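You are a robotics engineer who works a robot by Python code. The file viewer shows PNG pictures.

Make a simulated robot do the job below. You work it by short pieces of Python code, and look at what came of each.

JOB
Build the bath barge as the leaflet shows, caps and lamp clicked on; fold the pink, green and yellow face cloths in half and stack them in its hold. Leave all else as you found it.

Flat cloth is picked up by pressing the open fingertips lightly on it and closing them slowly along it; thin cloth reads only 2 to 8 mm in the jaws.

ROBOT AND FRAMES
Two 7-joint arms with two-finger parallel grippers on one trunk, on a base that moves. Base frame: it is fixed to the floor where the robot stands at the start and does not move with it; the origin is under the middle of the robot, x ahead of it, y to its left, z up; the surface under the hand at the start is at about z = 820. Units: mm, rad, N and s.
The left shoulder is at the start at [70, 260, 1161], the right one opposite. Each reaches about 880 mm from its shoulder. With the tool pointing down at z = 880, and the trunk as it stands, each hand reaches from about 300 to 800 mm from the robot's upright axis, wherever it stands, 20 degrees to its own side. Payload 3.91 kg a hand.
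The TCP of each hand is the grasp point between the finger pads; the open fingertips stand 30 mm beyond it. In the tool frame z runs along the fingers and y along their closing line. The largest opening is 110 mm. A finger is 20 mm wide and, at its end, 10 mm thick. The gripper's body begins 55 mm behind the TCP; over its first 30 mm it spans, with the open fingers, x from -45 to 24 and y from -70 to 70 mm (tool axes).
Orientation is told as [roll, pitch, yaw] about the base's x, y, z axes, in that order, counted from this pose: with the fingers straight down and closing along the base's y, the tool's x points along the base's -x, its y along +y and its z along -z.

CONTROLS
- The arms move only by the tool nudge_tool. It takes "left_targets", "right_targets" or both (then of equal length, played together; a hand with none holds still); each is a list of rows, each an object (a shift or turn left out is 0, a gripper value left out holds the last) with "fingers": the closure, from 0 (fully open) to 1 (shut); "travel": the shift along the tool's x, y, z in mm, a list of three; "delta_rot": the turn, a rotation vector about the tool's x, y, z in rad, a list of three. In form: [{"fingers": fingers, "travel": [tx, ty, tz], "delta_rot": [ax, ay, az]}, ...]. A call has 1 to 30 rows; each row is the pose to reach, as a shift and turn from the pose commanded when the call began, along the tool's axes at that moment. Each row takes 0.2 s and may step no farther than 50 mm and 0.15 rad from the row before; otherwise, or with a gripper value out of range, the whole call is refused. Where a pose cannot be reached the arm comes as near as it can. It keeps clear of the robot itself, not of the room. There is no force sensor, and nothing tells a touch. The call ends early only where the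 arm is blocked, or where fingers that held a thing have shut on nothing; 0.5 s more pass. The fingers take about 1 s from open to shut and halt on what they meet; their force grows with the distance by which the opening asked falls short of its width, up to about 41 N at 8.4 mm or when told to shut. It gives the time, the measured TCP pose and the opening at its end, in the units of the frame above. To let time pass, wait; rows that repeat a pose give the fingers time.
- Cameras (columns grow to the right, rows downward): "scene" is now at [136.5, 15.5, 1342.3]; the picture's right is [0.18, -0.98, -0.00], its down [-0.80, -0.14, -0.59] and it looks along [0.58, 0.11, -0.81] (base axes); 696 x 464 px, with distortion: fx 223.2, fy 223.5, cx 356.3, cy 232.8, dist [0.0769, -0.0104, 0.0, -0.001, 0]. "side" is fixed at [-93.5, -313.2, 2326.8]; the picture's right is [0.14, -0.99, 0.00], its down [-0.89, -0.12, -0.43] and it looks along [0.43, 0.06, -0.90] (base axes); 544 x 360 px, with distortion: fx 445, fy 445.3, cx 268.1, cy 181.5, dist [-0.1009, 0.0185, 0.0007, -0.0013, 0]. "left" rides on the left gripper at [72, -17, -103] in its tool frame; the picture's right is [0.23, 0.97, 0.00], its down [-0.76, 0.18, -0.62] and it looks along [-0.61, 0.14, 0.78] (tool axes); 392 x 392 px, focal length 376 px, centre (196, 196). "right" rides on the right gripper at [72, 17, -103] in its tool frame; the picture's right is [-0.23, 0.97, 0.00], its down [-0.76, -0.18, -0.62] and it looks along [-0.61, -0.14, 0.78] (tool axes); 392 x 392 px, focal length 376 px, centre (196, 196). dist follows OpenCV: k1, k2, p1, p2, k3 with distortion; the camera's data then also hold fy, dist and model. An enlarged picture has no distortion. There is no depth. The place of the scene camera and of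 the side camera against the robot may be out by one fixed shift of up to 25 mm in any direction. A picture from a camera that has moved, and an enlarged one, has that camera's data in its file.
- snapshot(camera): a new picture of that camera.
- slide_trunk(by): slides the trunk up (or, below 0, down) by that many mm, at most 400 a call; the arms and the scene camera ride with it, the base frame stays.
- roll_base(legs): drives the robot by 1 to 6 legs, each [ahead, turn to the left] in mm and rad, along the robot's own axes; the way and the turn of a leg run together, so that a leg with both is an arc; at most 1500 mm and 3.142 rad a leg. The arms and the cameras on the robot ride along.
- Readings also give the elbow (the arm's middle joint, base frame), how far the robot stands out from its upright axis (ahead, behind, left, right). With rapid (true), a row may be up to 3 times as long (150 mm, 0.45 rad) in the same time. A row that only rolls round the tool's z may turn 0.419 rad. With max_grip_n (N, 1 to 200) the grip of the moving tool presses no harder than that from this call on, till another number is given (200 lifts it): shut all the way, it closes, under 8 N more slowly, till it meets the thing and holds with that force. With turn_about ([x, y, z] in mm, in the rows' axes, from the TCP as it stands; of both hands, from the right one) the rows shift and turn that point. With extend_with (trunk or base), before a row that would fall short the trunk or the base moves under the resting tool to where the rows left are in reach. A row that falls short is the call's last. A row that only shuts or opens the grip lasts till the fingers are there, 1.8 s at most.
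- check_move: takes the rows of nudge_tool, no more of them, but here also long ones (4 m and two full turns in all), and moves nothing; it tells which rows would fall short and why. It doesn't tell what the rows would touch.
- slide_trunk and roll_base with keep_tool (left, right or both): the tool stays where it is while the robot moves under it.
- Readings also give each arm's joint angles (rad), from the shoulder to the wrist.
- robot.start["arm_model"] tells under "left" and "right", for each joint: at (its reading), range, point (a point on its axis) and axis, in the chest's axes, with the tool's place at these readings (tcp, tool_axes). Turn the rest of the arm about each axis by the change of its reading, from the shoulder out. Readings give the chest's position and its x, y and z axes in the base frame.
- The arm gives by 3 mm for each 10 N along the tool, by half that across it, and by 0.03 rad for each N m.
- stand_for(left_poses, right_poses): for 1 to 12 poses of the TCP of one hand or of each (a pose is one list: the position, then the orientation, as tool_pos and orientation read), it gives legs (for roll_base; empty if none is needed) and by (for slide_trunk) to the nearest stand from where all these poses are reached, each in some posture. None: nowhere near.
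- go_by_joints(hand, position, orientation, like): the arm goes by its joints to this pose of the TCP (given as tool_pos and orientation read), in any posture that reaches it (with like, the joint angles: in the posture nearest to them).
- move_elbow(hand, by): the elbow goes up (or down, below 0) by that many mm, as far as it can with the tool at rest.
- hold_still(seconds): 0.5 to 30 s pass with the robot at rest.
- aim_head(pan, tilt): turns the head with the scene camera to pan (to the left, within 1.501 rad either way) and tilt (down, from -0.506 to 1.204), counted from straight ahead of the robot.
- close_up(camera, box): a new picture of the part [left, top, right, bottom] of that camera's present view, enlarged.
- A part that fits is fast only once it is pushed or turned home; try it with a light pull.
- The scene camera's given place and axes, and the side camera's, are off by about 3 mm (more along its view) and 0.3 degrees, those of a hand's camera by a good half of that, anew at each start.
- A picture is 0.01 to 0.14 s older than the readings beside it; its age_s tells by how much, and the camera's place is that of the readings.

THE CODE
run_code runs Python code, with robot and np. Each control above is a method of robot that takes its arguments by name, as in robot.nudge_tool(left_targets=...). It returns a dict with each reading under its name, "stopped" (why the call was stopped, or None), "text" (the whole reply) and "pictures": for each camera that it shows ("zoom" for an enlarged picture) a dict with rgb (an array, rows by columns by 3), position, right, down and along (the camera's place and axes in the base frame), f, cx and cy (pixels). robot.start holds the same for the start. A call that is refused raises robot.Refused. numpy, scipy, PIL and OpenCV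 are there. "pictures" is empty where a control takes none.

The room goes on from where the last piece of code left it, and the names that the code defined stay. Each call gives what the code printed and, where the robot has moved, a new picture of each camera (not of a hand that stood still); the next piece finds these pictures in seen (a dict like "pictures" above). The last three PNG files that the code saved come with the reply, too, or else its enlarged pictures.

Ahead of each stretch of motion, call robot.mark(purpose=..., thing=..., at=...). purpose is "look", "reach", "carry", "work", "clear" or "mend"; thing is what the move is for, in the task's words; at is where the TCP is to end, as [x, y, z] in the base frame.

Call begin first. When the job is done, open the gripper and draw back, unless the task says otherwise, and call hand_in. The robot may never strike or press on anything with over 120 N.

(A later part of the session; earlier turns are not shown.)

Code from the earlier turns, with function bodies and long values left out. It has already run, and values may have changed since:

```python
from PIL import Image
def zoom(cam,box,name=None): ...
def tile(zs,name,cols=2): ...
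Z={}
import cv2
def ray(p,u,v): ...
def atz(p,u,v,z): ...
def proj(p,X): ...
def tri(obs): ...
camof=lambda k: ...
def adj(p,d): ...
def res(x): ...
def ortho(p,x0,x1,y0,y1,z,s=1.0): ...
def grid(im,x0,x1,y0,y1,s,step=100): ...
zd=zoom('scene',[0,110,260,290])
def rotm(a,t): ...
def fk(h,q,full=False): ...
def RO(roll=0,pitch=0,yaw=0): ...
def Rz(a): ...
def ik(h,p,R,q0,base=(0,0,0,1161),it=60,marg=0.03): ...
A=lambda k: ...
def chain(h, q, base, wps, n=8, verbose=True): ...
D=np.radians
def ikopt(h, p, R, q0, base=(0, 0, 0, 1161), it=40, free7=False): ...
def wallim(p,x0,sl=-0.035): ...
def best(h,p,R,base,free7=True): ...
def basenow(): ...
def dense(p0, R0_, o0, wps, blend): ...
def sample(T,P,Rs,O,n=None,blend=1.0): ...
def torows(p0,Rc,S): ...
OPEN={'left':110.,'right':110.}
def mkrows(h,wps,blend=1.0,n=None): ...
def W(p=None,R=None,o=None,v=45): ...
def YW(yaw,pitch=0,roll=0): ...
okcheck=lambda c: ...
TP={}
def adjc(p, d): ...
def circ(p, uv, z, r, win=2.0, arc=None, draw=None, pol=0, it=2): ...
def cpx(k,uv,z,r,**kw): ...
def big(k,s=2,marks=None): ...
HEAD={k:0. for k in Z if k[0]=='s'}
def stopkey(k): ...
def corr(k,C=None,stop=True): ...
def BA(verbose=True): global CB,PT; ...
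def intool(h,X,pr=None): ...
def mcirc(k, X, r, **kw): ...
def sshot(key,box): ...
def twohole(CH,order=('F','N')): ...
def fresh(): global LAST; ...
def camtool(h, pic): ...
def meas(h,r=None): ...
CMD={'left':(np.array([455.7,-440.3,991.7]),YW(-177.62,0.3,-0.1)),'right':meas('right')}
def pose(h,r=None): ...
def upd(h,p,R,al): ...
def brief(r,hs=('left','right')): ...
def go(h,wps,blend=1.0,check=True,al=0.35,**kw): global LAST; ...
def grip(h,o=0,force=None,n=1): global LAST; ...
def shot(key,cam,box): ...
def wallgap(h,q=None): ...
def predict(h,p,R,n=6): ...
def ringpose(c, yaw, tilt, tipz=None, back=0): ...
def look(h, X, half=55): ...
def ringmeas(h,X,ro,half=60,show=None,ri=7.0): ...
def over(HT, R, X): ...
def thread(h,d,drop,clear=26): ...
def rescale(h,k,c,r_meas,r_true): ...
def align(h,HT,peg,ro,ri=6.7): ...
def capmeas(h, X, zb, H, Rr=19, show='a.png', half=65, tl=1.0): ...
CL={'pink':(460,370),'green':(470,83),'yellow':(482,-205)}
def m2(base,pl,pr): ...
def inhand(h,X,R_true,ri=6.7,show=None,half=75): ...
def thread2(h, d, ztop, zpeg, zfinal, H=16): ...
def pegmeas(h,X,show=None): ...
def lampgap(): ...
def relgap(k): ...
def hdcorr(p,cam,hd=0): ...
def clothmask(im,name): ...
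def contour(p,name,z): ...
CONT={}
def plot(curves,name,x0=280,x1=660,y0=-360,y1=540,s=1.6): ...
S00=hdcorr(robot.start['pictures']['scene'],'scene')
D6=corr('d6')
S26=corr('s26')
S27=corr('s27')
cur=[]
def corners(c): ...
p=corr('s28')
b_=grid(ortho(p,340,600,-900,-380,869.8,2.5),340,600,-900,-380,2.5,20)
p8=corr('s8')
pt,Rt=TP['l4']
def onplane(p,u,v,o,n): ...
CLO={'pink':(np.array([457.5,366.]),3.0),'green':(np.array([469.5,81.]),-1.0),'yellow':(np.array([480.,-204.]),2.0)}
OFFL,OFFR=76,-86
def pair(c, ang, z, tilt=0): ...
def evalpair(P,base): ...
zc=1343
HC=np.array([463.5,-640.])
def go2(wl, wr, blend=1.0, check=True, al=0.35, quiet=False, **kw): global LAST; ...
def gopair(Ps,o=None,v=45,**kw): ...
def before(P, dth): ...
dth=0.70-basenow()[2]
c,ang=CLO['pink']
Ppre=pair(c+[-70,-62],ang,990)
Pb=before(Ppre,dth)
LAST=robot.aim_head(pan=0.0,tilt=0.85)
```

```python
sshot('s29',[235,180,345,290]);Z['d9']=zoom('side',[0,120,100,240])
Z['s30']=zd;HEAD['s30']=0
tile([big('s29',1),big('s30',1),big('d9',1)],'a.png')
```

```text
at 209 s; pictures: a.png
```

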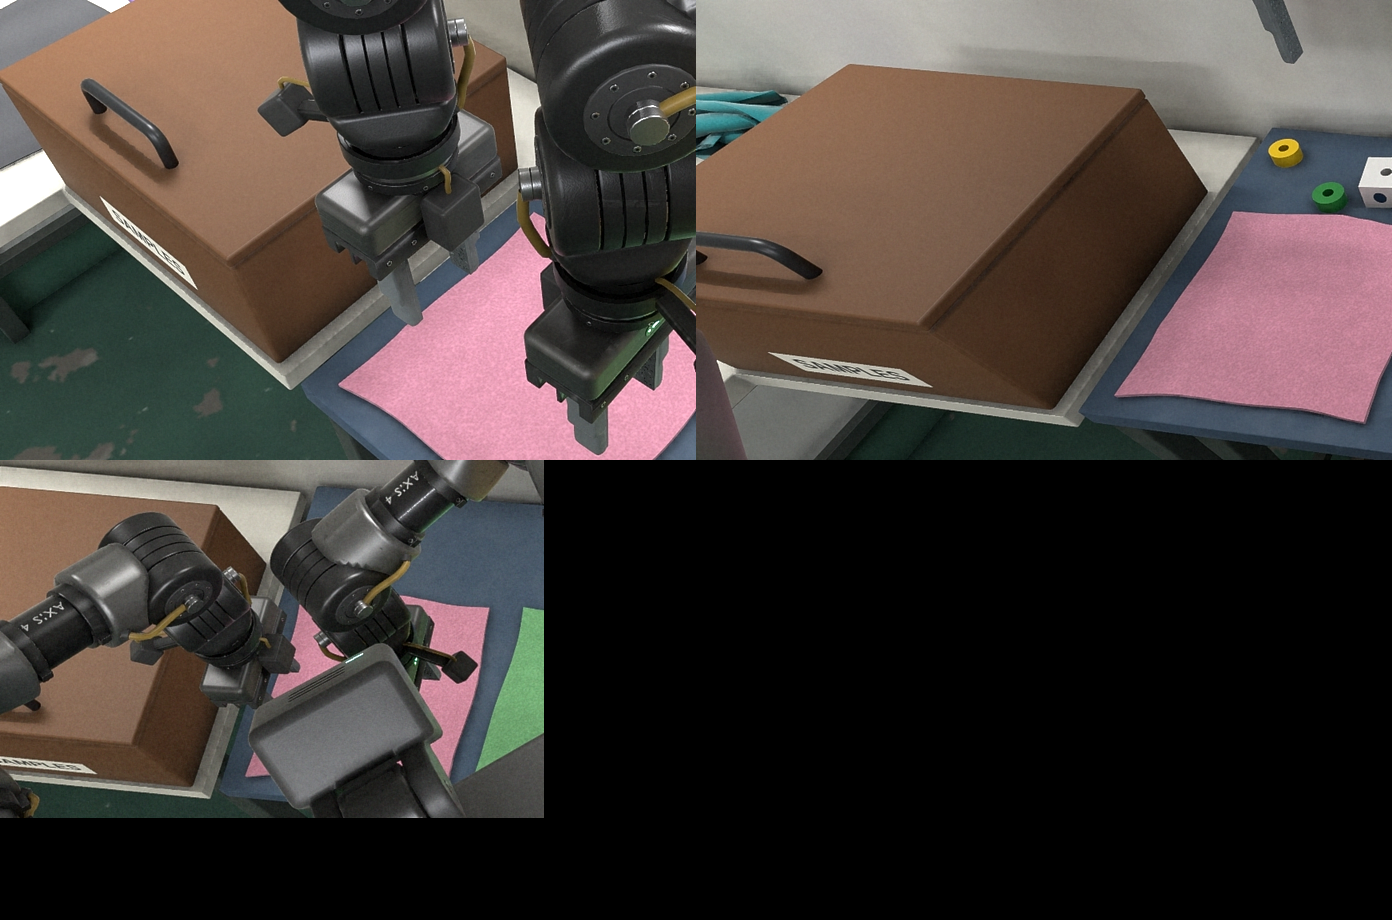

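```python
a_,b_,c_=corr('s29'),corr('s30'),corr('d9')
print('top near',tri([(a_,230,265),(b_,225,326),(c_,133,286)]))
print('top far',tri([(a_,504,55),(b_,447,90),(c_,218,46)]))
print('bottom near',tri([(a_,279,362),(b_,355,408),(c_,189,326)]))
print('bottom far',tri([(b_,511,192),(c_,265,104)]))
OFFL,OFFR=68,-93
c,ang=CLO['pink']
gopair([pair(c,ang,870),pair(c,ang,828)],v=[40,15],blend=1.5,check='only')
```

```text
top near (array([303.87, 558.09, 947.48]), [3.99, 1.66, 2.59])
top far (array([621.05, 571.24, 951.22]), [5.21, 2.69, 2.81])
bottom near (array([307.29, 568.41, 792.74]), [3.81, 1.94, 2.21])
bottom far (array([619.83, 575.  , 797.78]), [0.2, 0.2])
9 every row is in reach
at 209 s; pictures: scene, side
```

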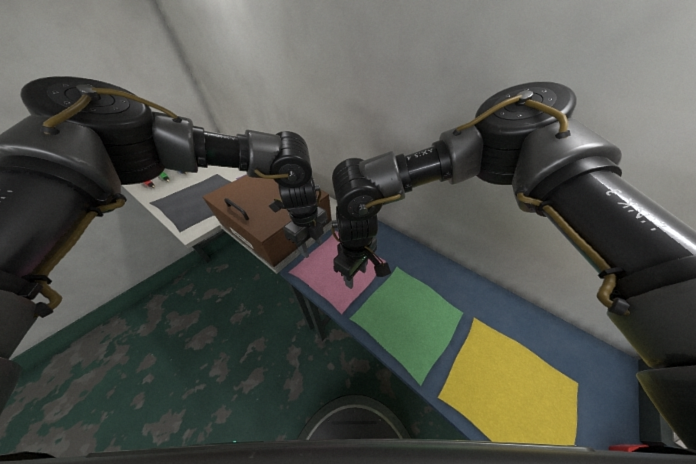

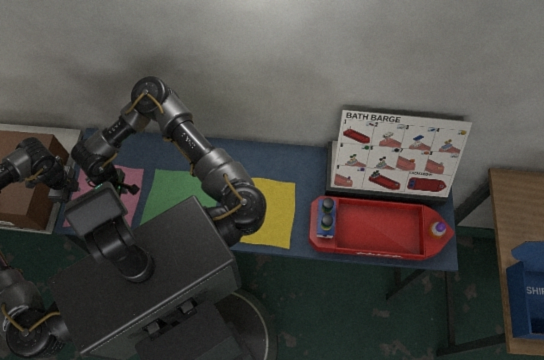

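```python
OFFL,OFFR=72,-89
gopair([pair(c,ang,865),pair(c,ang,829)],v=[40,14],blend=1.5,al=0.5)
off0={h:meas(h)[0]-CMD[h][0] for h in('left','right')};print(off0)
gopair([pair(c,ang,821.8)],v=3,al=0)
print({h:(meas(h)[0]-CMD[h][0]-off0[h],meas(h)[0][2]-30) for h in('left','right')})
shot('lx','left',[70,40,320,290]);shot('rx','right',[70,40,320,290]);tile([big('lx',2),big('rx',2)],'a.png')
```

```text
left [453.9, 437.6, 859.5] [  0.     0.11 -87.03] open 46.2 q [1.314, -0.133, -2.276, 0.531, -0.969, 0.401, 0.218]
right [462.0, 277.1, 858.9] [-0.11  0.   93.11] open 47.5 q [1.372, -0.124, -2.162, 1.073, -0.981, 0.077, 1.946]
  t 211.1 stopped None []
{'left': array([ 0.08, -0.15,  0.25]), 'right': array([-0.08, -0.01, -0.05])}
left [454.3, 438.1, 854.1] [  0.11   0.17 -86.92] open 46.2 q [1.293, -0.155, -2.313, 0.475, -0.955, 0.438, 0.213]
right [462.3, 277.4, 854.2] [-0.17 -0.11 93.11] open 45.1 q [1.36, -0.131, -2.168, 1.051, -0.974, 0.079, 1.934]
  t 212.6 stopped None []
{'left': (array([0.48, 0.35, 2.05]), np.float64(824.1)), 'right': (array([0.22, 0.29, 2.45]), np.float64(824.2))}
at 213 s; pictures: scene, right, left, side, a.png
```

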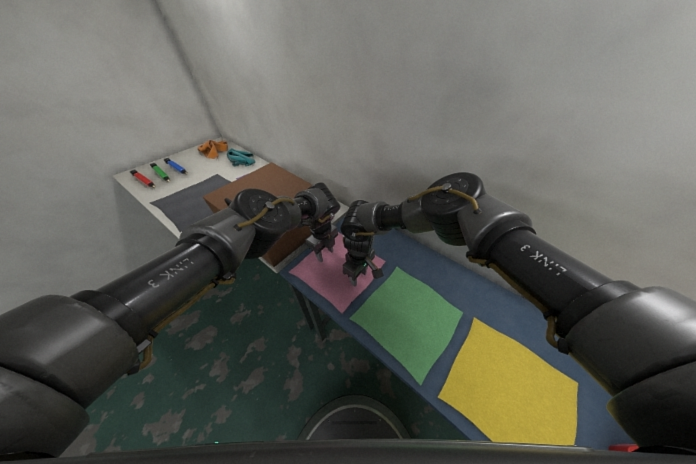

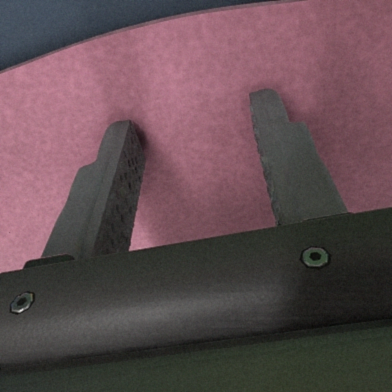

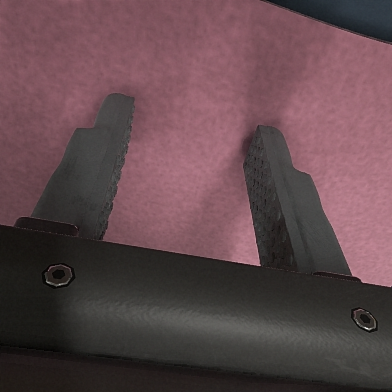

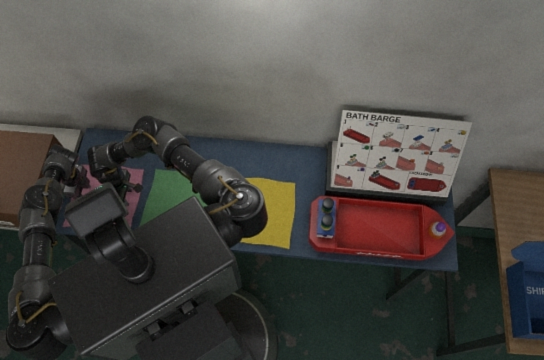

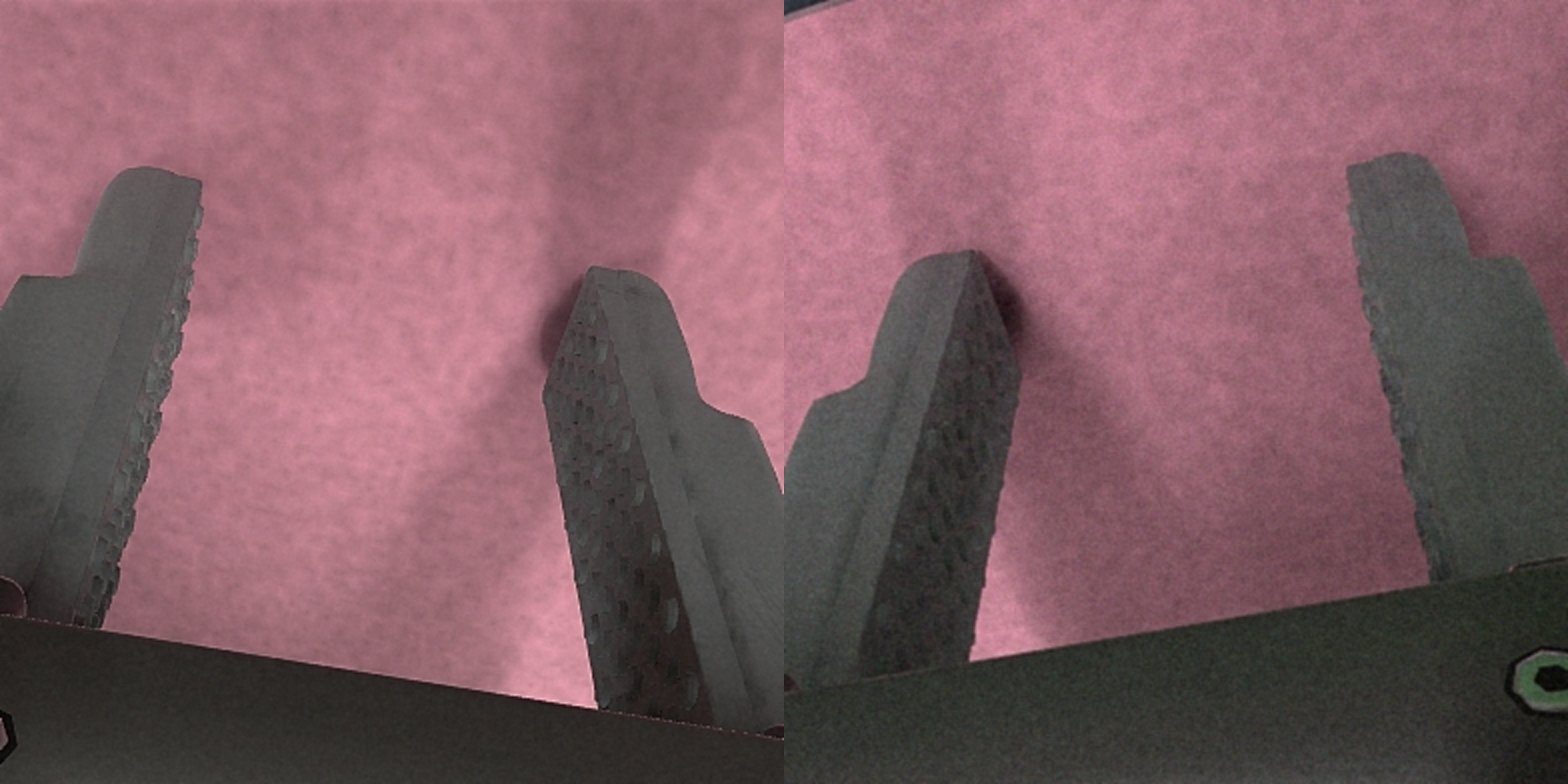

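```python
def pinch(o0=46,force=25):
    global LAST
    os_=list(np.linspace(o0,14,9)[1:])+[0,0,0]
    rows=[{'fingers':float(1-o/110)} for o in os_]
    LAST=robot.nudge_tool(left_targets=rows,right_targets=rows,max_grip_n=force);brief(LAST);OPEN['left']=OPEN['right']=0.
robot.mark(purpose='work',thing='pink face cloth (pinch along its middle line)',at=[458,366,852])
pinch()
shot('lx','left',[70,40,320,290]);shot('rx','right',[70,40,320,290]);tile([big('lx',2),big('rx',2)],'a.png')
sshot('sx',[280,225,400,325]);Image.fromarray(big('sx',1)).save('b.png')
```

```text
left [453.5, 437.6, 853.8] [  0.23   0.   -87.09] open 4.4 q [1.297, -0.145, -2.295, 0.496, -0.955, 0.421, 0.209]
right [461.2, 277.5, 854.0] [ 0.    0.11 93.11] open 4.4 q [1.358, -0.131, -2.164, 1.047, -0.977, 0.082, 1.932]
  t 217.2 stopped None []
at 217 s; pictures: scene, right, left, side, a.png, b.png
```

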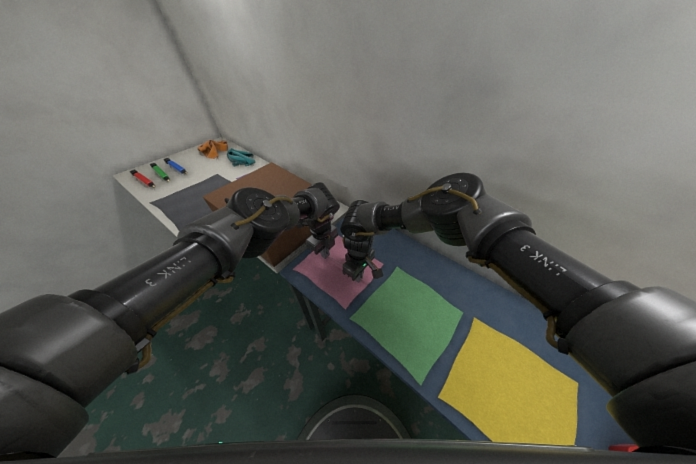

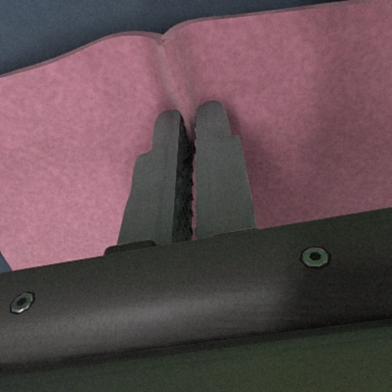

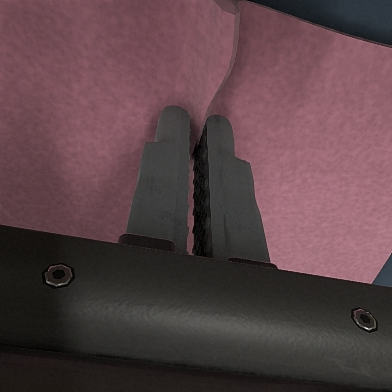

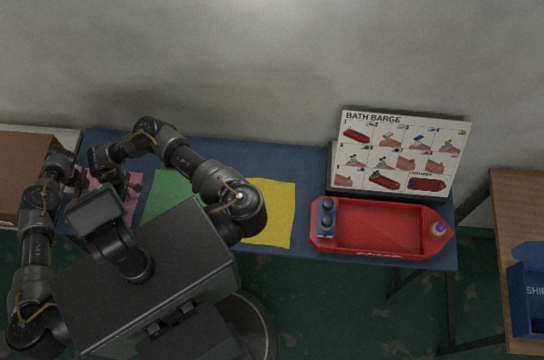

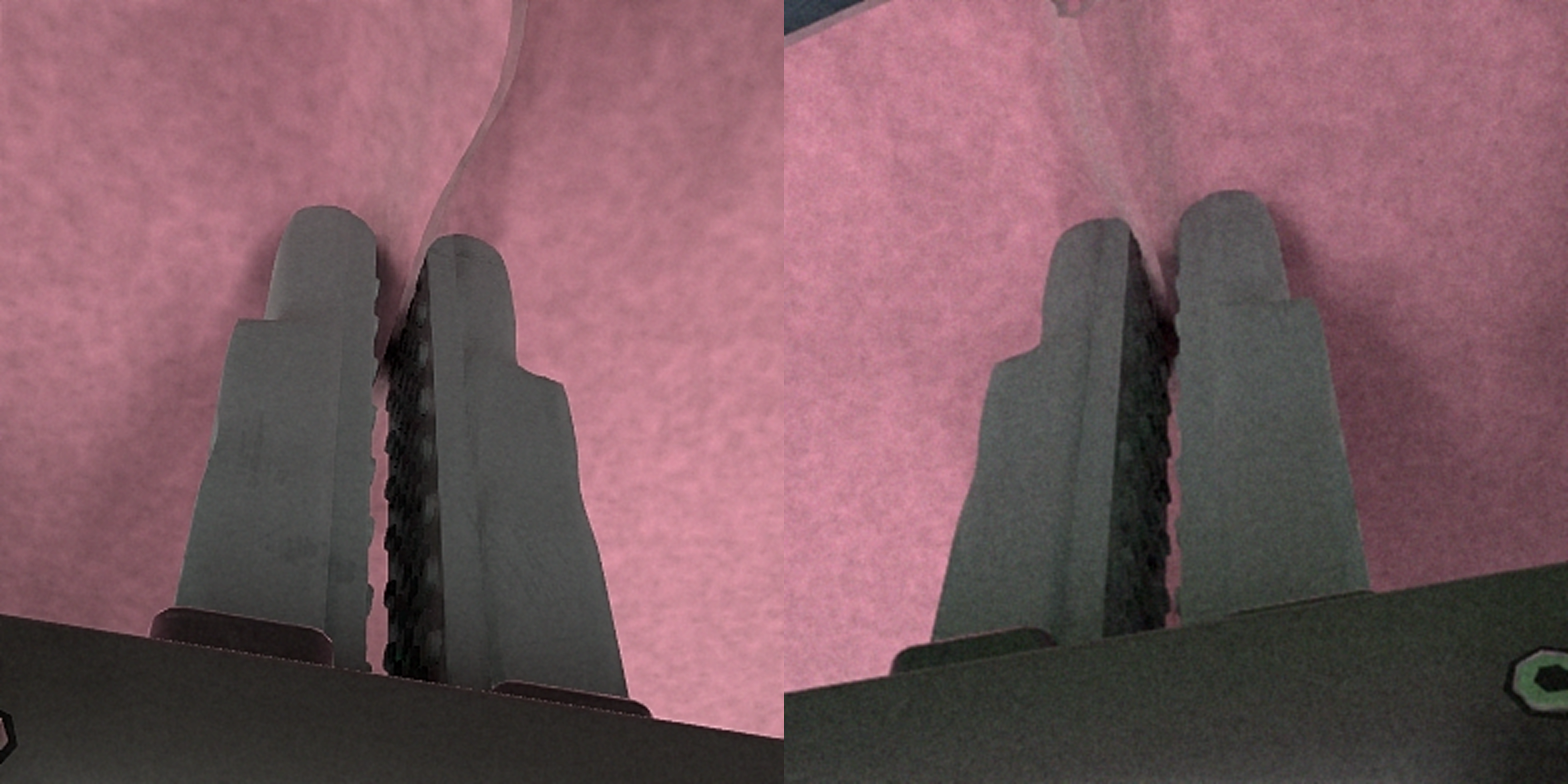

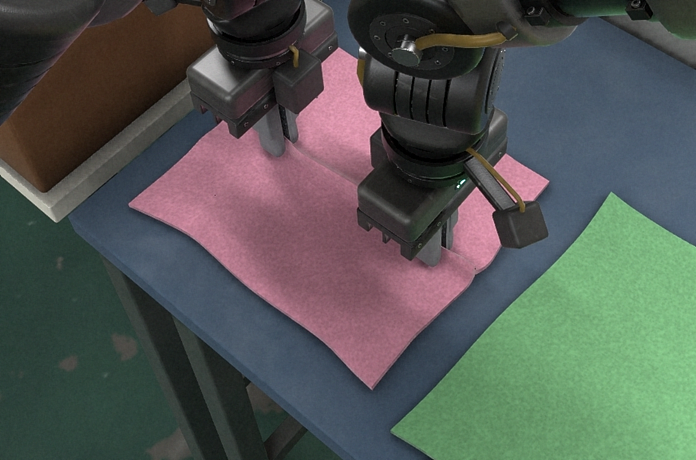

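```python
px_=corr('sx');print('corners now',atz(px_,129,205,824),atz(px_,372,388,824),atz(px_,549,180,824),'crease end',atz(px_,476,272,826))
print('green corners (check)',atz(px_,611,192,824),atz(px_,391,432,824))
robot.mark(purpose='work',thing='pink face cloth (lift by the middle to fold it)',at=[458,366,1000])
gopair([pair(c,ang,840),pair(c,ang,975)],v=[8,20],blend=1.5)
sshot('sx',[270,190,400,330]);Z['dx']=zoom('side',[50,130,170,240]);tile([big('sx',1),big('dx',1)],'a.png')
```

```text
corners now [340.98 484.37 824.  ] [357.75 240.9  824.  ] [575.75 249.71 824.  ] crease end [473.16 241.89 826.  ]
green corners (check) [598.9  205.92 824.  ] [343.84 210.69 824.  ]
left [453.7, 438.6, 1005.1] [  0.23  -0.11 -87.09] open 4.4 q [1.623, 0.038, -2.084, 1.0, -1.154, 0.312, 0.347]
right [462.8, 277.7, 1005.2] [ 0.11  0.17 93.11] open 4.4 q [1.637, -0.031, -1.984, 1.375, -1.176, 0.145, 2.087]
  t 219.9 stopped None []
at 220 s; pictures: scene, right, left, side, a.png
```

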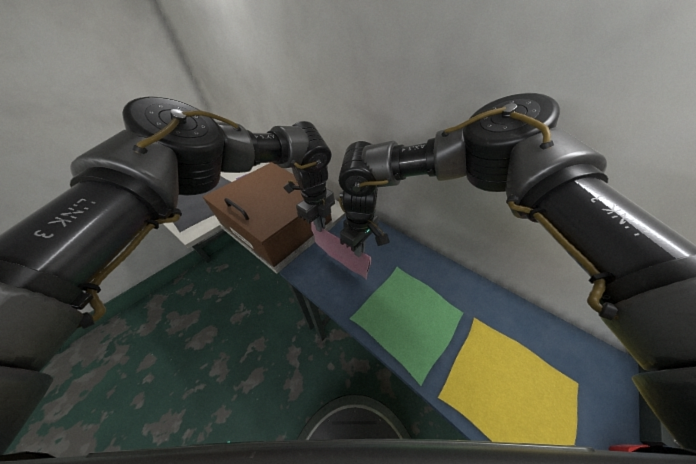

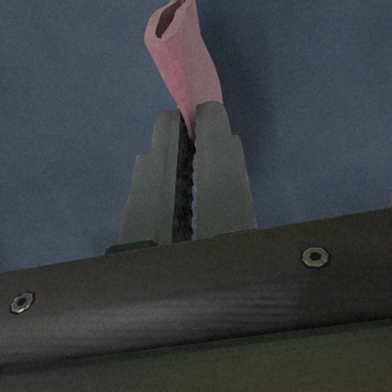

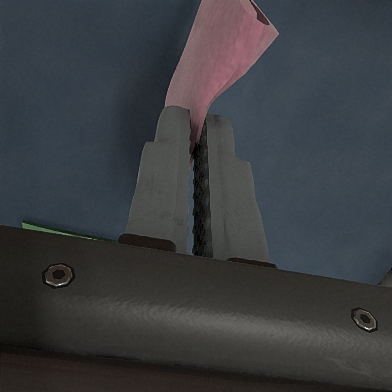

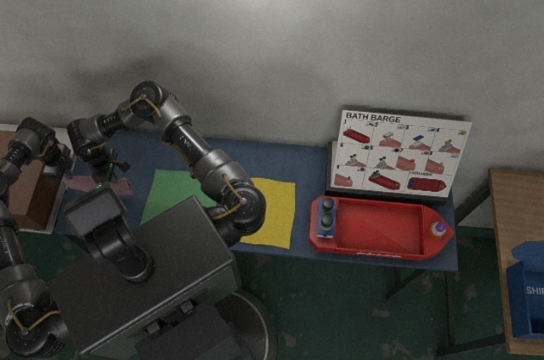

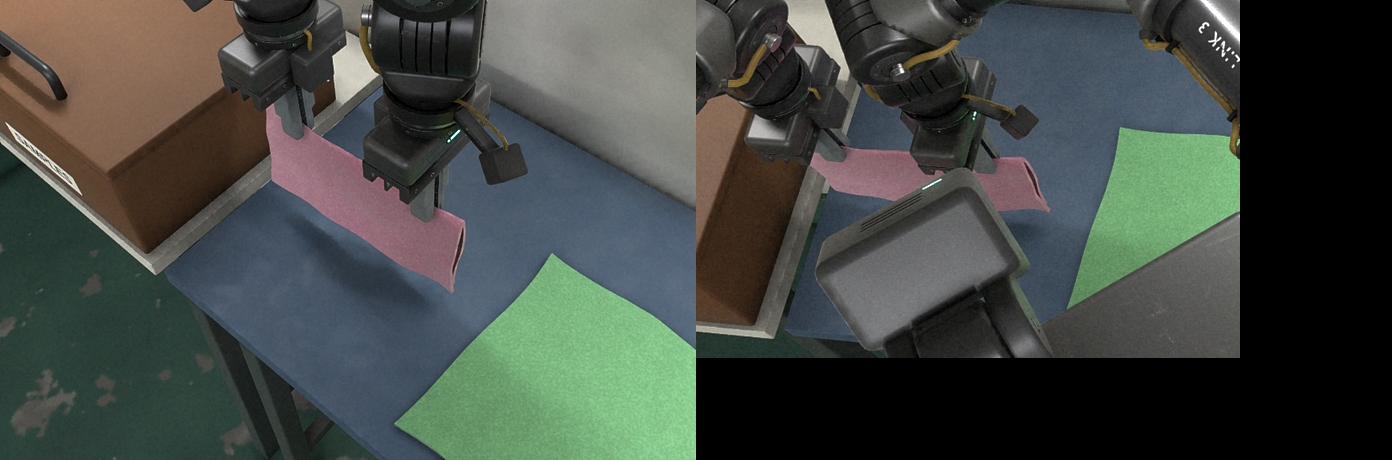

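```python
a_,b_=corr('sx'),corr('dx')
print('bottom right',tri([(a_,453,291),(b_,353,210)]),'top right',tri([(a_,464,221),(b_,329,159)]),'bottom left',tri([(a_,273,183),(b_,131,189)]))
sshot('sy',[345,245,385,285]);Z['dy']=zoom('side',[105,170,145,205]);tile([big('sy',1),big('dy',1)],'a.png')
```

```text
bottom right (array([437.28, 220.43, 932.45]), [2.9, 2.9]) top right (array([ 452.93,  224.94, 1022.06]), [2.54, 2.54]) bottom left (array([490.27, 556.45, 760.77]), [0.95, 0.95])
at 222 s; pictures: a.png
```

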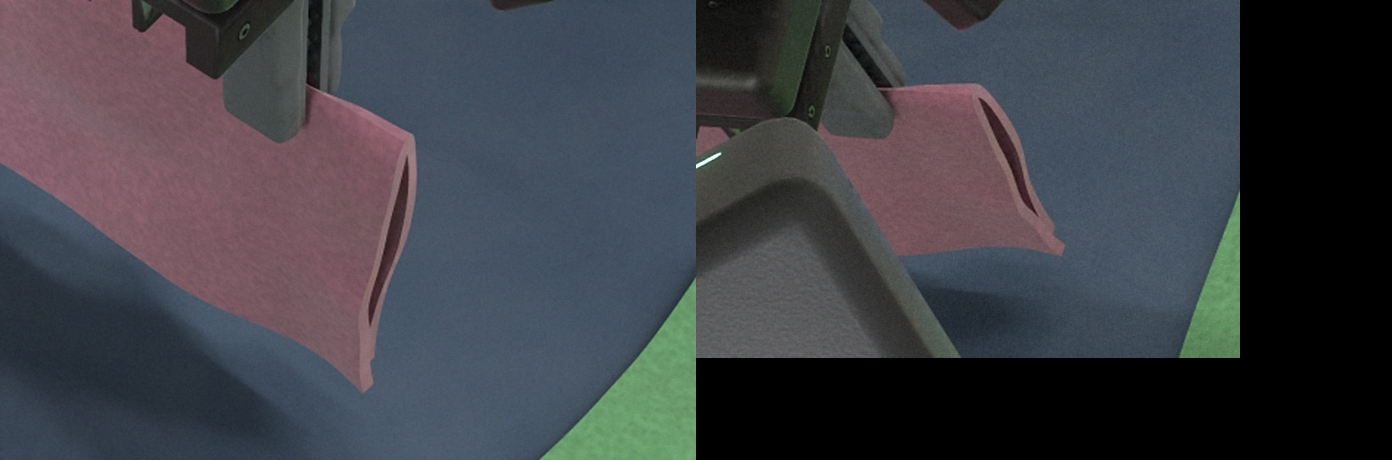

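```python
HC=np.array([463.3,-636.]);HA=2.3
def hp(s,z,tilt=0,dy=0): return pair(HC+(Rz(D(HA))@[s,dy,0])[:2],HA,z,tilt)
for H in((10,-440),(0,-480),(-15,-520),(-30,-480)):
    for hd in(-0.2,-0.32,-0.44):
        print(H,hd,[evalpair(hp(s,z,tl),(*H,hd,zc)) for s,z,tl in((68,1060,0),(68,940,0),(-43,838,15),(-60,930,15))])
```

```text
(10, -440) -0.2 [[(0.29, 1.7), (0.38, 1.0)], [(0.27, 1.6), (0.42, 0.9)], [(0.21, 0.2), (0.49, 1.0)], [(0.09, 2.3), (0.36, 1.3)]]
(10, -440) -0.32 [[(0.39, 1.9), (0.39, 0.9)], [(0.4, 1.8), (0.41, 0.8)], [(0.24, 2.2), (0.49, 0.9)], [(0.17, 2.4), (0.46, 1.2)]]
(10, -440) -0.44 [[(0.4, 2.0), (0.32, 0.8)], [(0.41, 1.9), (0.3, 0.6)], [(0.29, 2.3), (0.5, 0.9)], [(0.25, 2.6), (0.49, 1.1)]]
(0, -480) -0.2 [[(0.38, 1.8), (0.39, 1.1)], [(0.36, 1.7), (0.42, 1.0)], [(0.24, 2.0), (0.48, 1.1)], [(0.17, 2.3), (0.39, 1.4)]]
(0, -480) -0.32 [[(0.4, 1.9), (0.38, 1.0)], [(0.41, 1.8), (0.39, 0.9)], [(0.3, 2.2), (0.49, 1.0)], [(0.25, 2.5), (0.46, 1.3)]]
(0, -480) -0.44 [[(0.39, 2.0), (0.24, 0.8)], [(0.41, 1.9), (0.2, 0.7)], [(0.3, 2.3), (0.51, 0.9)], [(0.29, 2.6), (0.48, 1.2)]]
(-15, -520) -0.2 [[(0.39, 1.7), (0.39, 1.1)], [(0.4, 1.6), (0.41, 1.0)], [(0.32, 2.0), (0.48, 1.2)], [(0.27, 2.3), (0.43, 1.5)]]
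(-15, -520) -0.32 [[(0.39, 1.8), (0.31, 1.0)], [(0.41, 1.7), (0.29, 0.8)], [(0.32, 2.2), (0.5, 1.1)], [(0.31, 2.5), (0.45, 1.4)]]
(-15, -520) -0.44 [[(0.38, 1.9), (0.11, 0.8)], [(0.41, 1.8), (0.05, 0.6)], [(0.31, 2.3), (0.43, 1.0)], [(0.29, 2.6), (0.43, 1.3)]]
(-30, -480) -0.2 [[(0.37, 1.7), (0.38, 1.0)], [(0.35, 1.6), (0.41, 0.9)], [(0.28, 1.9), (0.49, 1.0)], [(0.22, 2.2), (0.46, 1.3)]]
(-30, -480) -0.32 [[(0.39, 1.8), (0.34, 0.9)], [(0.4, 1.7), (0.31, 0.8)], [(0.33, 2.1), (0.5, 1.0)], [(0.31, 2.4), (0.48, 1.2)]]
(-30, -480) -0.44 [[(0.38, 1.9), (0.12, 0.7)], [(0.41, 1.8), (0.1, -0.4)], [(0.33, 2.2), (0.5, 0.9)], [(0.31, 2.5), (0.49, 1.1)]]
at 222 s; pictures: none, as the robot has not moved
```

```python
def pairstate():
    # centre (at the fingertips), angle, height of the commanded pair
    tl=CMD['left'][0]+CMD['left'][1][:,2]*30;tr=CMD['right'][0]+CMD['right'][1][:,2]*30
    u=(tl-tr)/np.linalg.norm(tl-tr);c=tl-u*OFFL*np.linalg.norm(tl-tr)/(OFFL-OFFR)
    return c[:2],np.degrees(np.arctan2(-u[0],u[1])),c[2],np.linalg.norm(tl-tr)
def pairpath(states):
    # states: (c,ang,z,tilt,v); subdivided so that the hands keep their distance
    c0,a0,z0,_=pairstate();t0=TILT[0];Ps=[];vs=[]
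    for c,a,z,tl,v in states:
        a=a0+(a-a0+180)%360-180;n=max(1,int(np.ceil(abs(a-a0)/9)))
        for k in range(1,n+1):
            f=k/n;Ps.append(pair(c0+(np.array(c)-c0)*f,a0+(a-a0)*f,z0+(z-z0)*f,t0+(tl-t0)*f));vs.append(v)
        c0,a0,z0,t0=np.array(c,float),a,z,tl
    return Ps,vs
TILT=[0]
def movepair(states,o=None,**kw):
    Ps,vs=pairpath(states);r=gopair(Ps,o=o,v=vs,**kw)
    if kw.get('check')!='only': TILT[0]=states[-1][3]
    return r
def rf(x,y):
    b=basenow();return np.array(b[:2])+(Rz(b[2])@[x,y,0])[:2]
def rebase(r):
    # after a base move: carry the commanded poses along with the chest
    global LAST
    c0=np.array(LAST['chest position']);B0=np.array(LAST['chest axes']).T;LAST=r
    c1=np.array(r['chest position']);B1=np.array(r['chest axes']).T
    dth=np.arctan2(B1[1,0],B1[0,0])-np.arctan2(B0[1,0],B0[0,0]);T=Rz(dth)
    for h in CMD:
        p,R=CMD[h];CMD[h]=(c1+T@(p-c0),T@R);print(h,'meas-cmd',meas(h)[0]-CMD[h][0])
    print(r['stopped'],r['robot x, y, heading'],basenow(),[l for l in r['text'].split('\n') if 'cut' in l],r['left_opening'],r['right_opening'])
def drive(x,y,hd,reverse):
    b=basenow();dv=np.array([x-b[0],y-b[1]]);a=np.arctan2(*(-dv if reverse else dv)[::-1]);L=np.linalg.norm(dv)*(-1 if reverse else 1)
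    legs=[[0,float(a-b[2])],[float(L),0],[0,float(hd-a)]];print(np.array(legs).tolist());rebase(robot.roll_base(legs=legs))
robot.mark(purpose='carry',thing='pink face cloth',at=[420,-636,868])
movepair([(rf(490,15),np.degrees(basenow()[2])+5,1100,0,35)],blend=2)
drive(-5,-485,-0.31,True)
```

```text
left [357.5, 323.8, 1129.9] [ -0.23  -0.11 -43.89] open 4.2 q [1.92, 0.208, -1.911, 1.85, -1.22, 0.26, 1.716]
right [473.8, 211.9, 1130.2] [  0.    -0.17 136.02] open 4.2 q [1.944, 0.157, -1.963, 1.777, -1.169, 0.295, 1.522]
  t 223.7 stopped None []
[[0.0, 0.7203851091129386], [-428.37610811061813, 0.0], [0.0, -1.7496948513299464]]
left meas-cmd [ 0.73 -0.31 -0.47]
right meas-cmd [ 0.05 -0.62 -0.67]
None [-4.3, -503.7, -0.313] (-1.7, -501.5, np.float64(-0.31393944859527223), 1344.5) [] 4.2 4.2
at 233 s; pictures: scene, right, left, side
```

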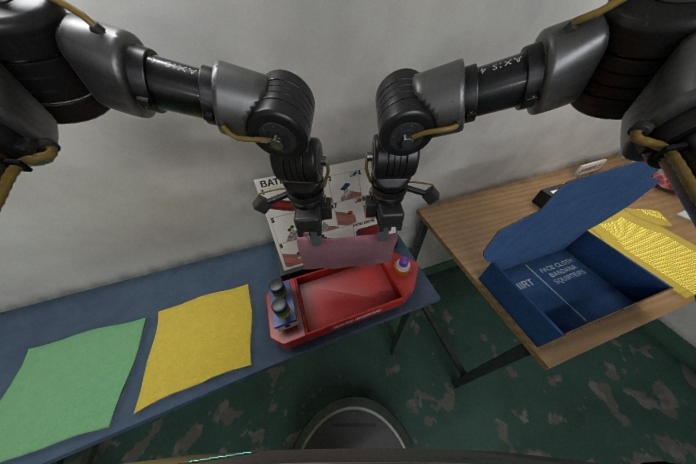

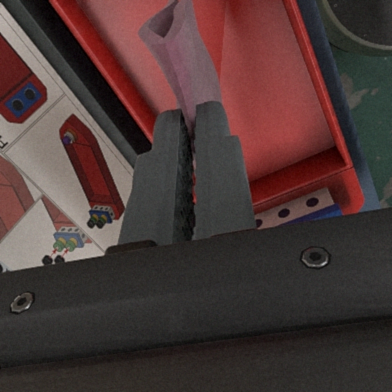

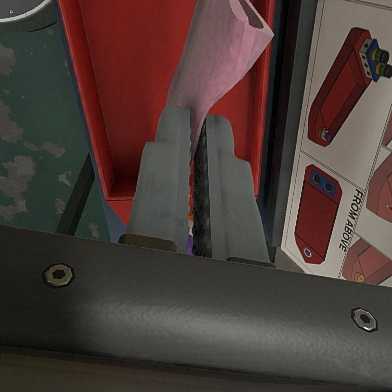

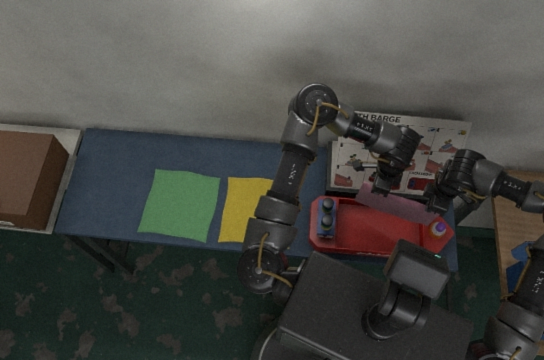

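```python
sshot('sx',[255,210,435,345]);p=corr('sx',stop=False)
dr=big('sx',2,proj(p,np.array([[367,-488,870],[379,-787,870],[559,-780,870],[547,-481,870],[485.9,-438.1,963.5],[425.9,-440.6,963.5]])))
Image.fromarray(dr).save('a.png')
def hang(name,key):
    p=corr(key,stop=False);c,a,z,sep=pairstate();n=Rz(D(a))@[1,0,0];u=Rz(D(a))@[0,1,0];o=np.array([*c,z])
    m=clothmask(p['rgb'],name);cc=max(cv2.findContours(m,0,1)[0],key=len)[:,0]
    X=np.array([onplane(p,uu,vv,o-n*4,n) for uu,vv in cc])-o;s=X@u;h=X[:,2]
    print('along the fold',s.min().round(),s.max().round(),'| bottom',[(int(a0),h[(s>a0-12)&(s<a0+12)].min().round()) for a0 in(-110,-60,0,60,110)],'top',h[abs(s)<20].max().round())
print(pairstate());hang('pink','sx')
```

```text
(array([ 468.81, -638.49]), np.float64(-13.013387993761993), np.float64(1100.0119842325923), np.float64(161.08461604265668))
along the fold -127.0 120.0 | bottom [(-110, np.float64(-107.0)), (-60, np.float64(-114.0)), (0, np.float64(-91.0)), (60, np.float64(-73.0)), (110, np.float64(-42.0))] top 16.0
at 233 s; pictures: a.png
```

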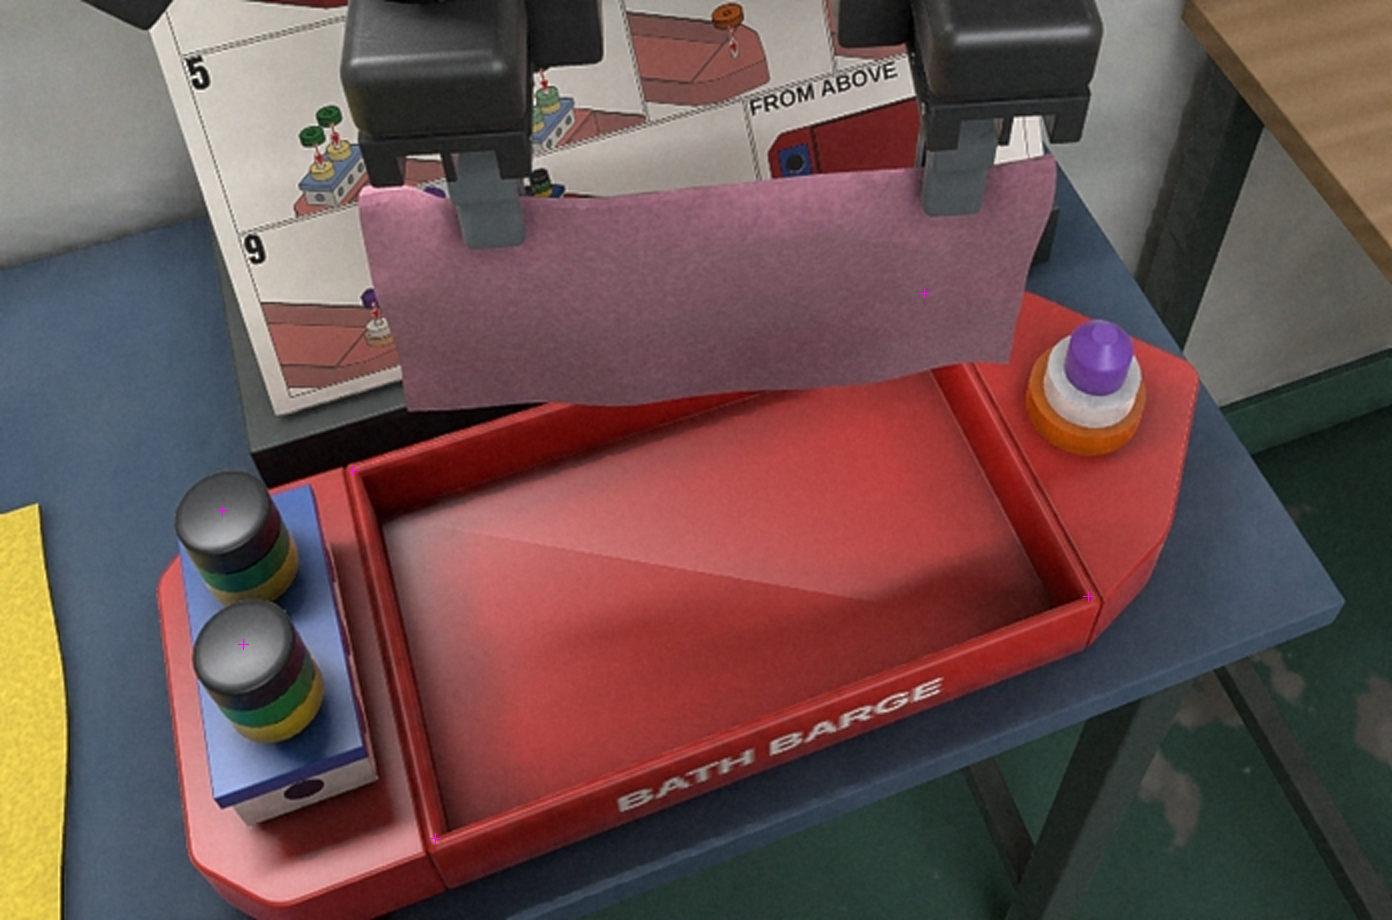

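```python
def hc(s,dy=0): return HC+(Rz(D(HA))@[s,dy,0])[:2]
def laypath(zf,se=66,dy=2):
    return [(hc(se,dy),HA,zf+185,0,35),(hc(se,dy),HA,zf+116,0,22),(hc(se-8,dy),HA,zf+103.5,2,12),(hc(se-36,dy),HA,zf+81.5,6,14),(hc(se-71,dy),HA,zf+50.5,11,14),(hc(se-98,dy),HA,zf+25.5,15,13),(hc(se-108,dy),HA,zf+14,15,9)]
movepair(laypath(824.5),blend=1.5)
sshot('sx',[255,210,435,345]);Image.fromarray(big('sx',2)).save('a.png')
```

```text
left [410.0, -564.4, 867.8] [ 15.07  -0.23 -87.78] open 4.2 q [1.375, -0.033, -2.197, 1.784, -1.155, -0.536, 2.206]
right [417.7, -725.1, 867.6] [-15.18  -0.11  92.02] open 4.2 q [1.389, 0.178, -2.166, 1.73, -0.855, -0.511, 1.131]
  t 237.9 stopped None []
at 238 s; pictures: scene, right, left, side, a.png
```

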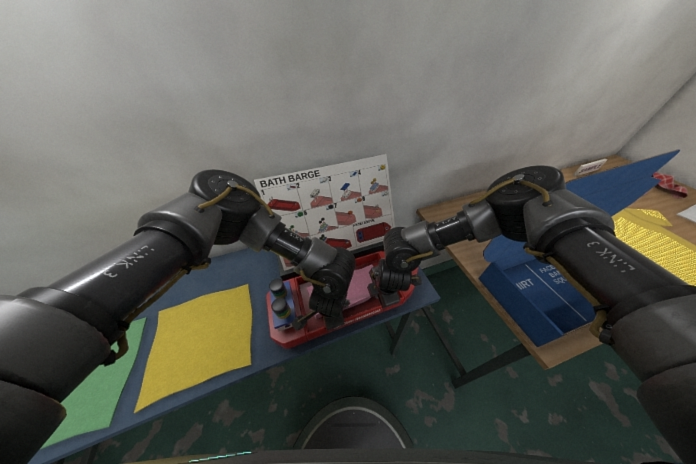

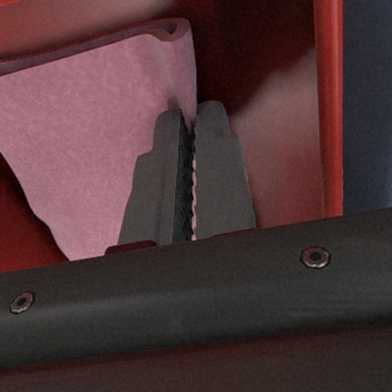

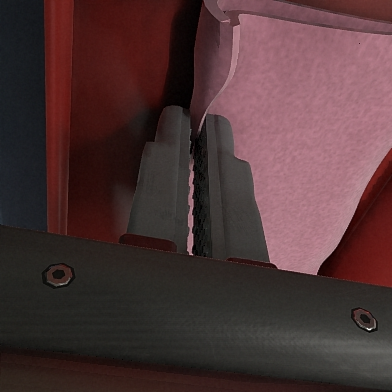

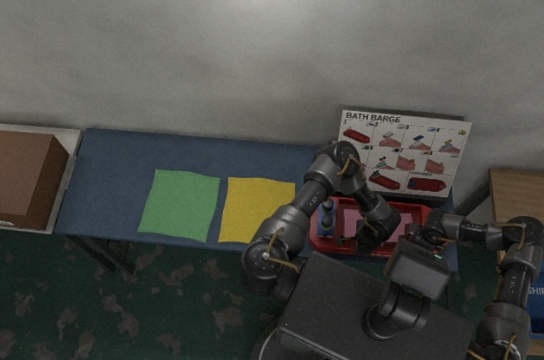

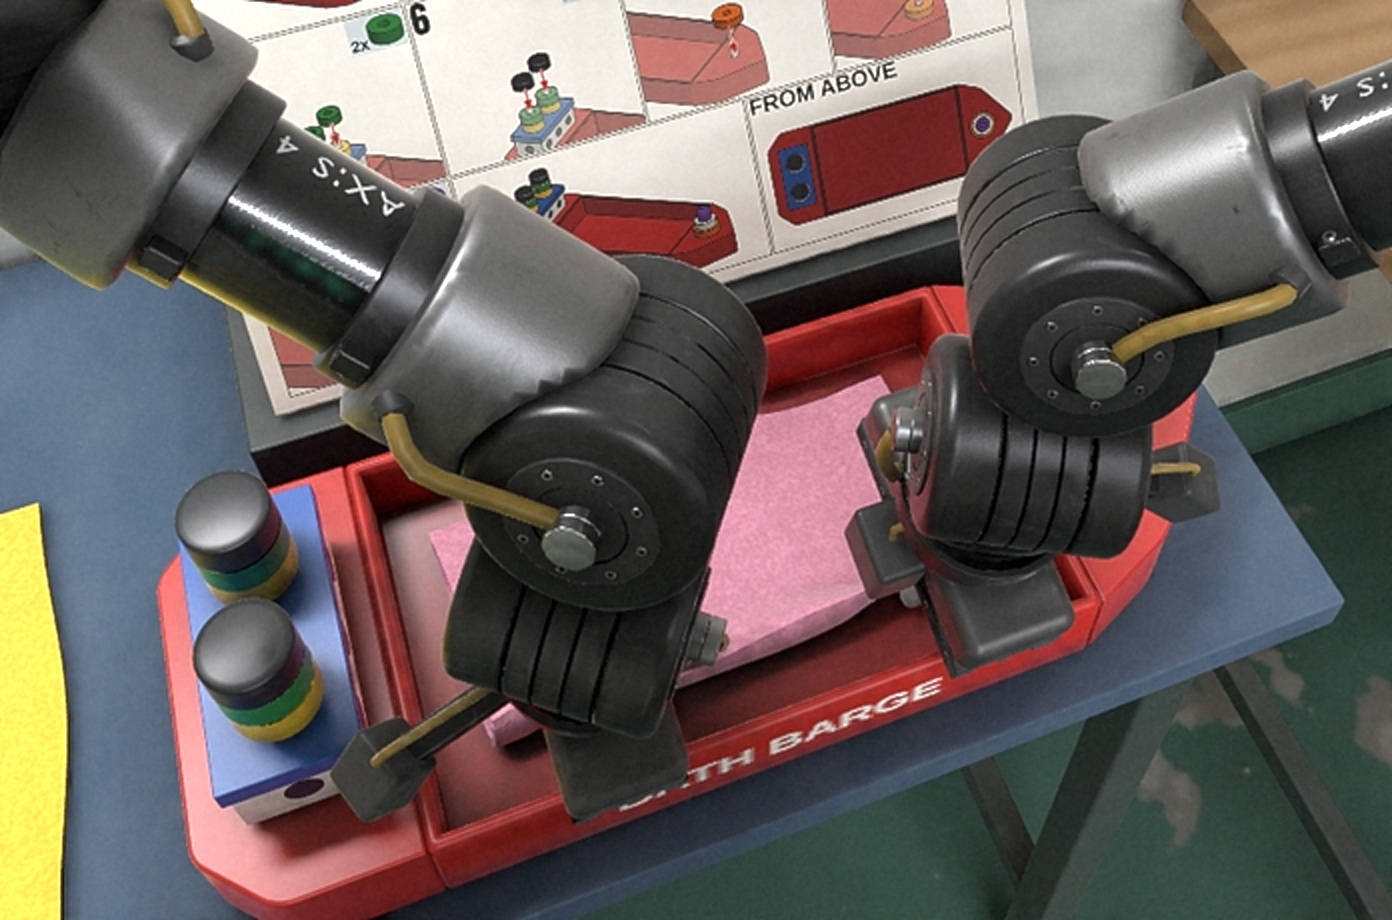

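```python
def grip2(o,n=1,**kw):
    global LAST
    rows=[{'fingers':float(1-o/110)}]*n
    LAST=robot.nudge_tool(left_targets=rows,right_targets=rows,**kw);brief(LAST);OPEN['left']=OPEN['right']=float(o)
robot.mark(purpose='clear',thing='pink face cloth',at=[400,-636,1000])
grip2(26)
shot('lx','left',[90,0,330,240]);shot('rx','right',[60,0,300,240]);tile([big('lx',2),big('rx',2)],'a.png')
```

```text
left [410.4, -564.4, 867.4] [ 15.01  -0.23 -87.78] open 26.2 q [1.375, -0.033, -2.197, 1.784, -1.155, -0.536, 2.204]
right [416.9, -724.8, 866.4] [-15.18  -0.11  92.02] open 26.2 q [1.388, 0.178, -2.168, 1.731, -0.855, -0.515, 1.131]
  t 239.3 stopped None []
at 239 s; pictures: scene, right, left, side, a.png
```

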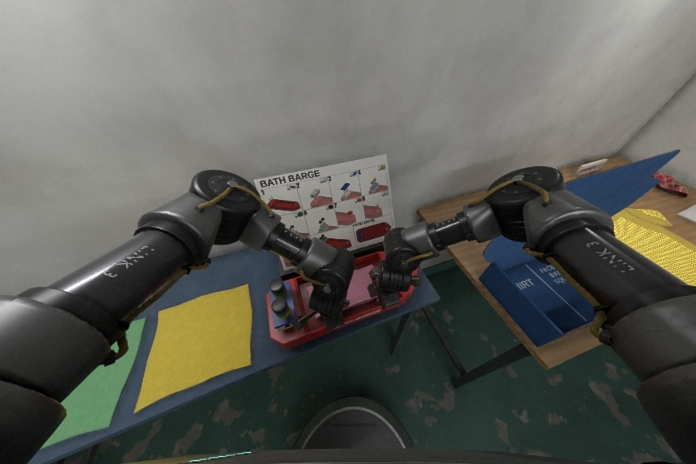

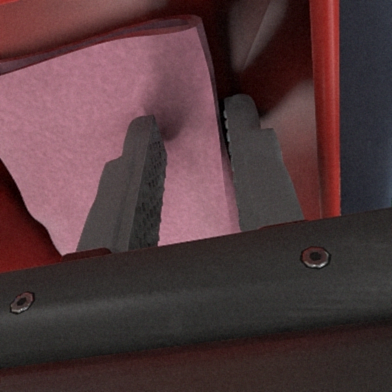

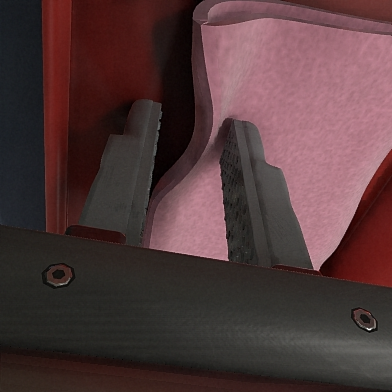

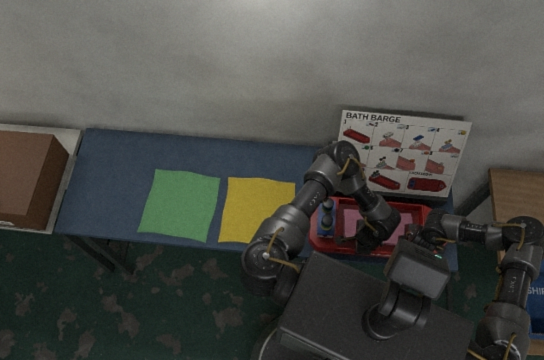

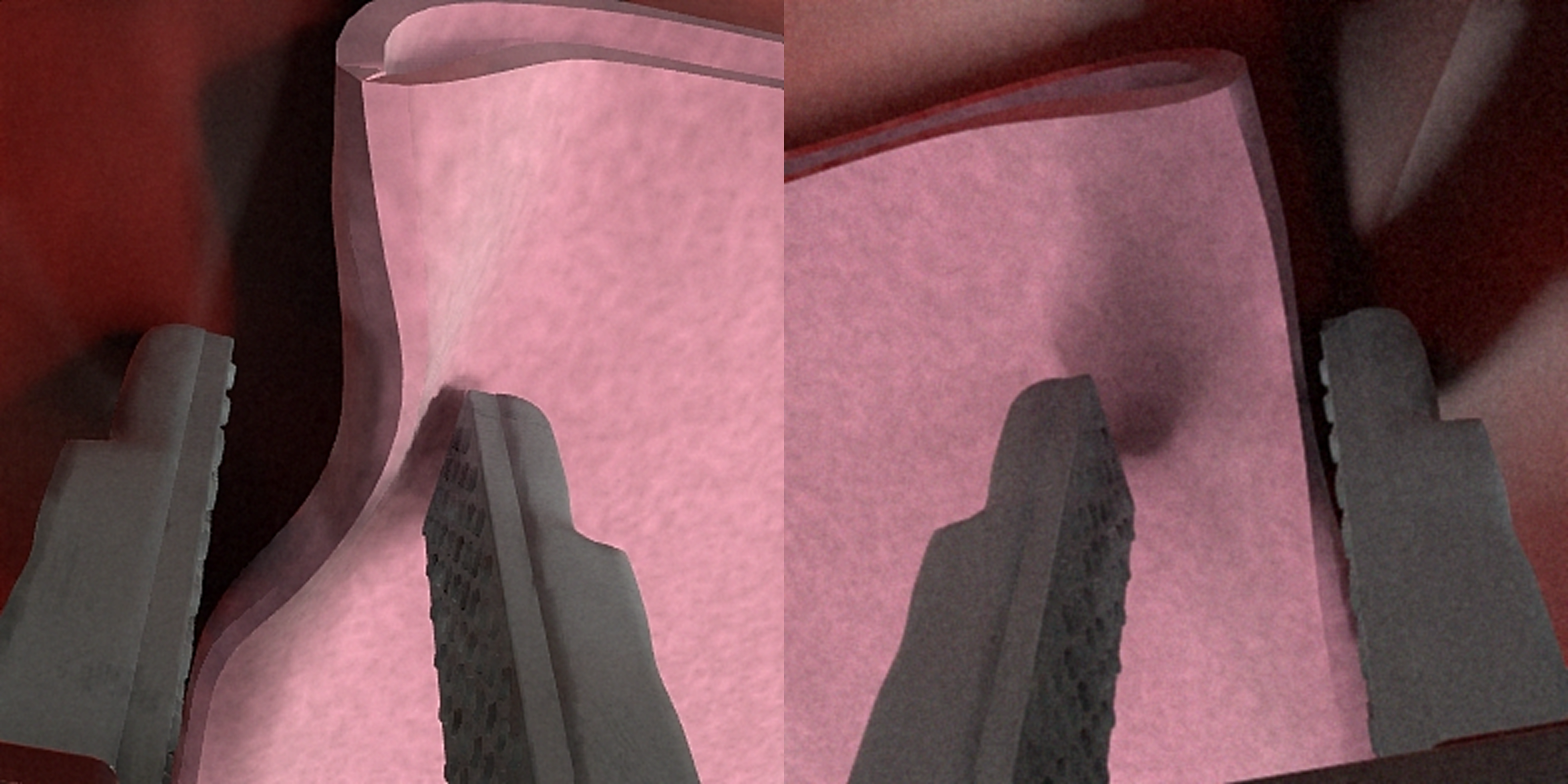

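```python
zf=824.5
movepair([(hc(-53,2),HA,zf+15.5,13,4),(hc(-58,2),HA,zf+40,10,9),(hc(-60,2),HA,zf+110,5,30),(hc(-20,2),HA,1030,0,40)],o=[19,25,40,46],blend=1.0)
sshot('sx',[255,230,435,345]);Z['dx']=zoom('side',[300,180,460,275]);Image.fromarray(big('sx',2)).save('a.png')
```

```text
left [440.7, -564.4, 1060.4] [ -0.11   0.17 -87.78] open 44.1 q [1.763, 0.178, -1.911, 1.962, -1.22, 0.065, 2.115]
right [447.3, -724.1, 1059.3] [ 0.11 -0.11 92.19] open 44.1 q [1.773, 0.15, -1.962, 1.737, -1.182, 0.141, 1.222]
  t 242.4 stopped None []
at 242 s; pictures: scene, right, left, side, a.png
```

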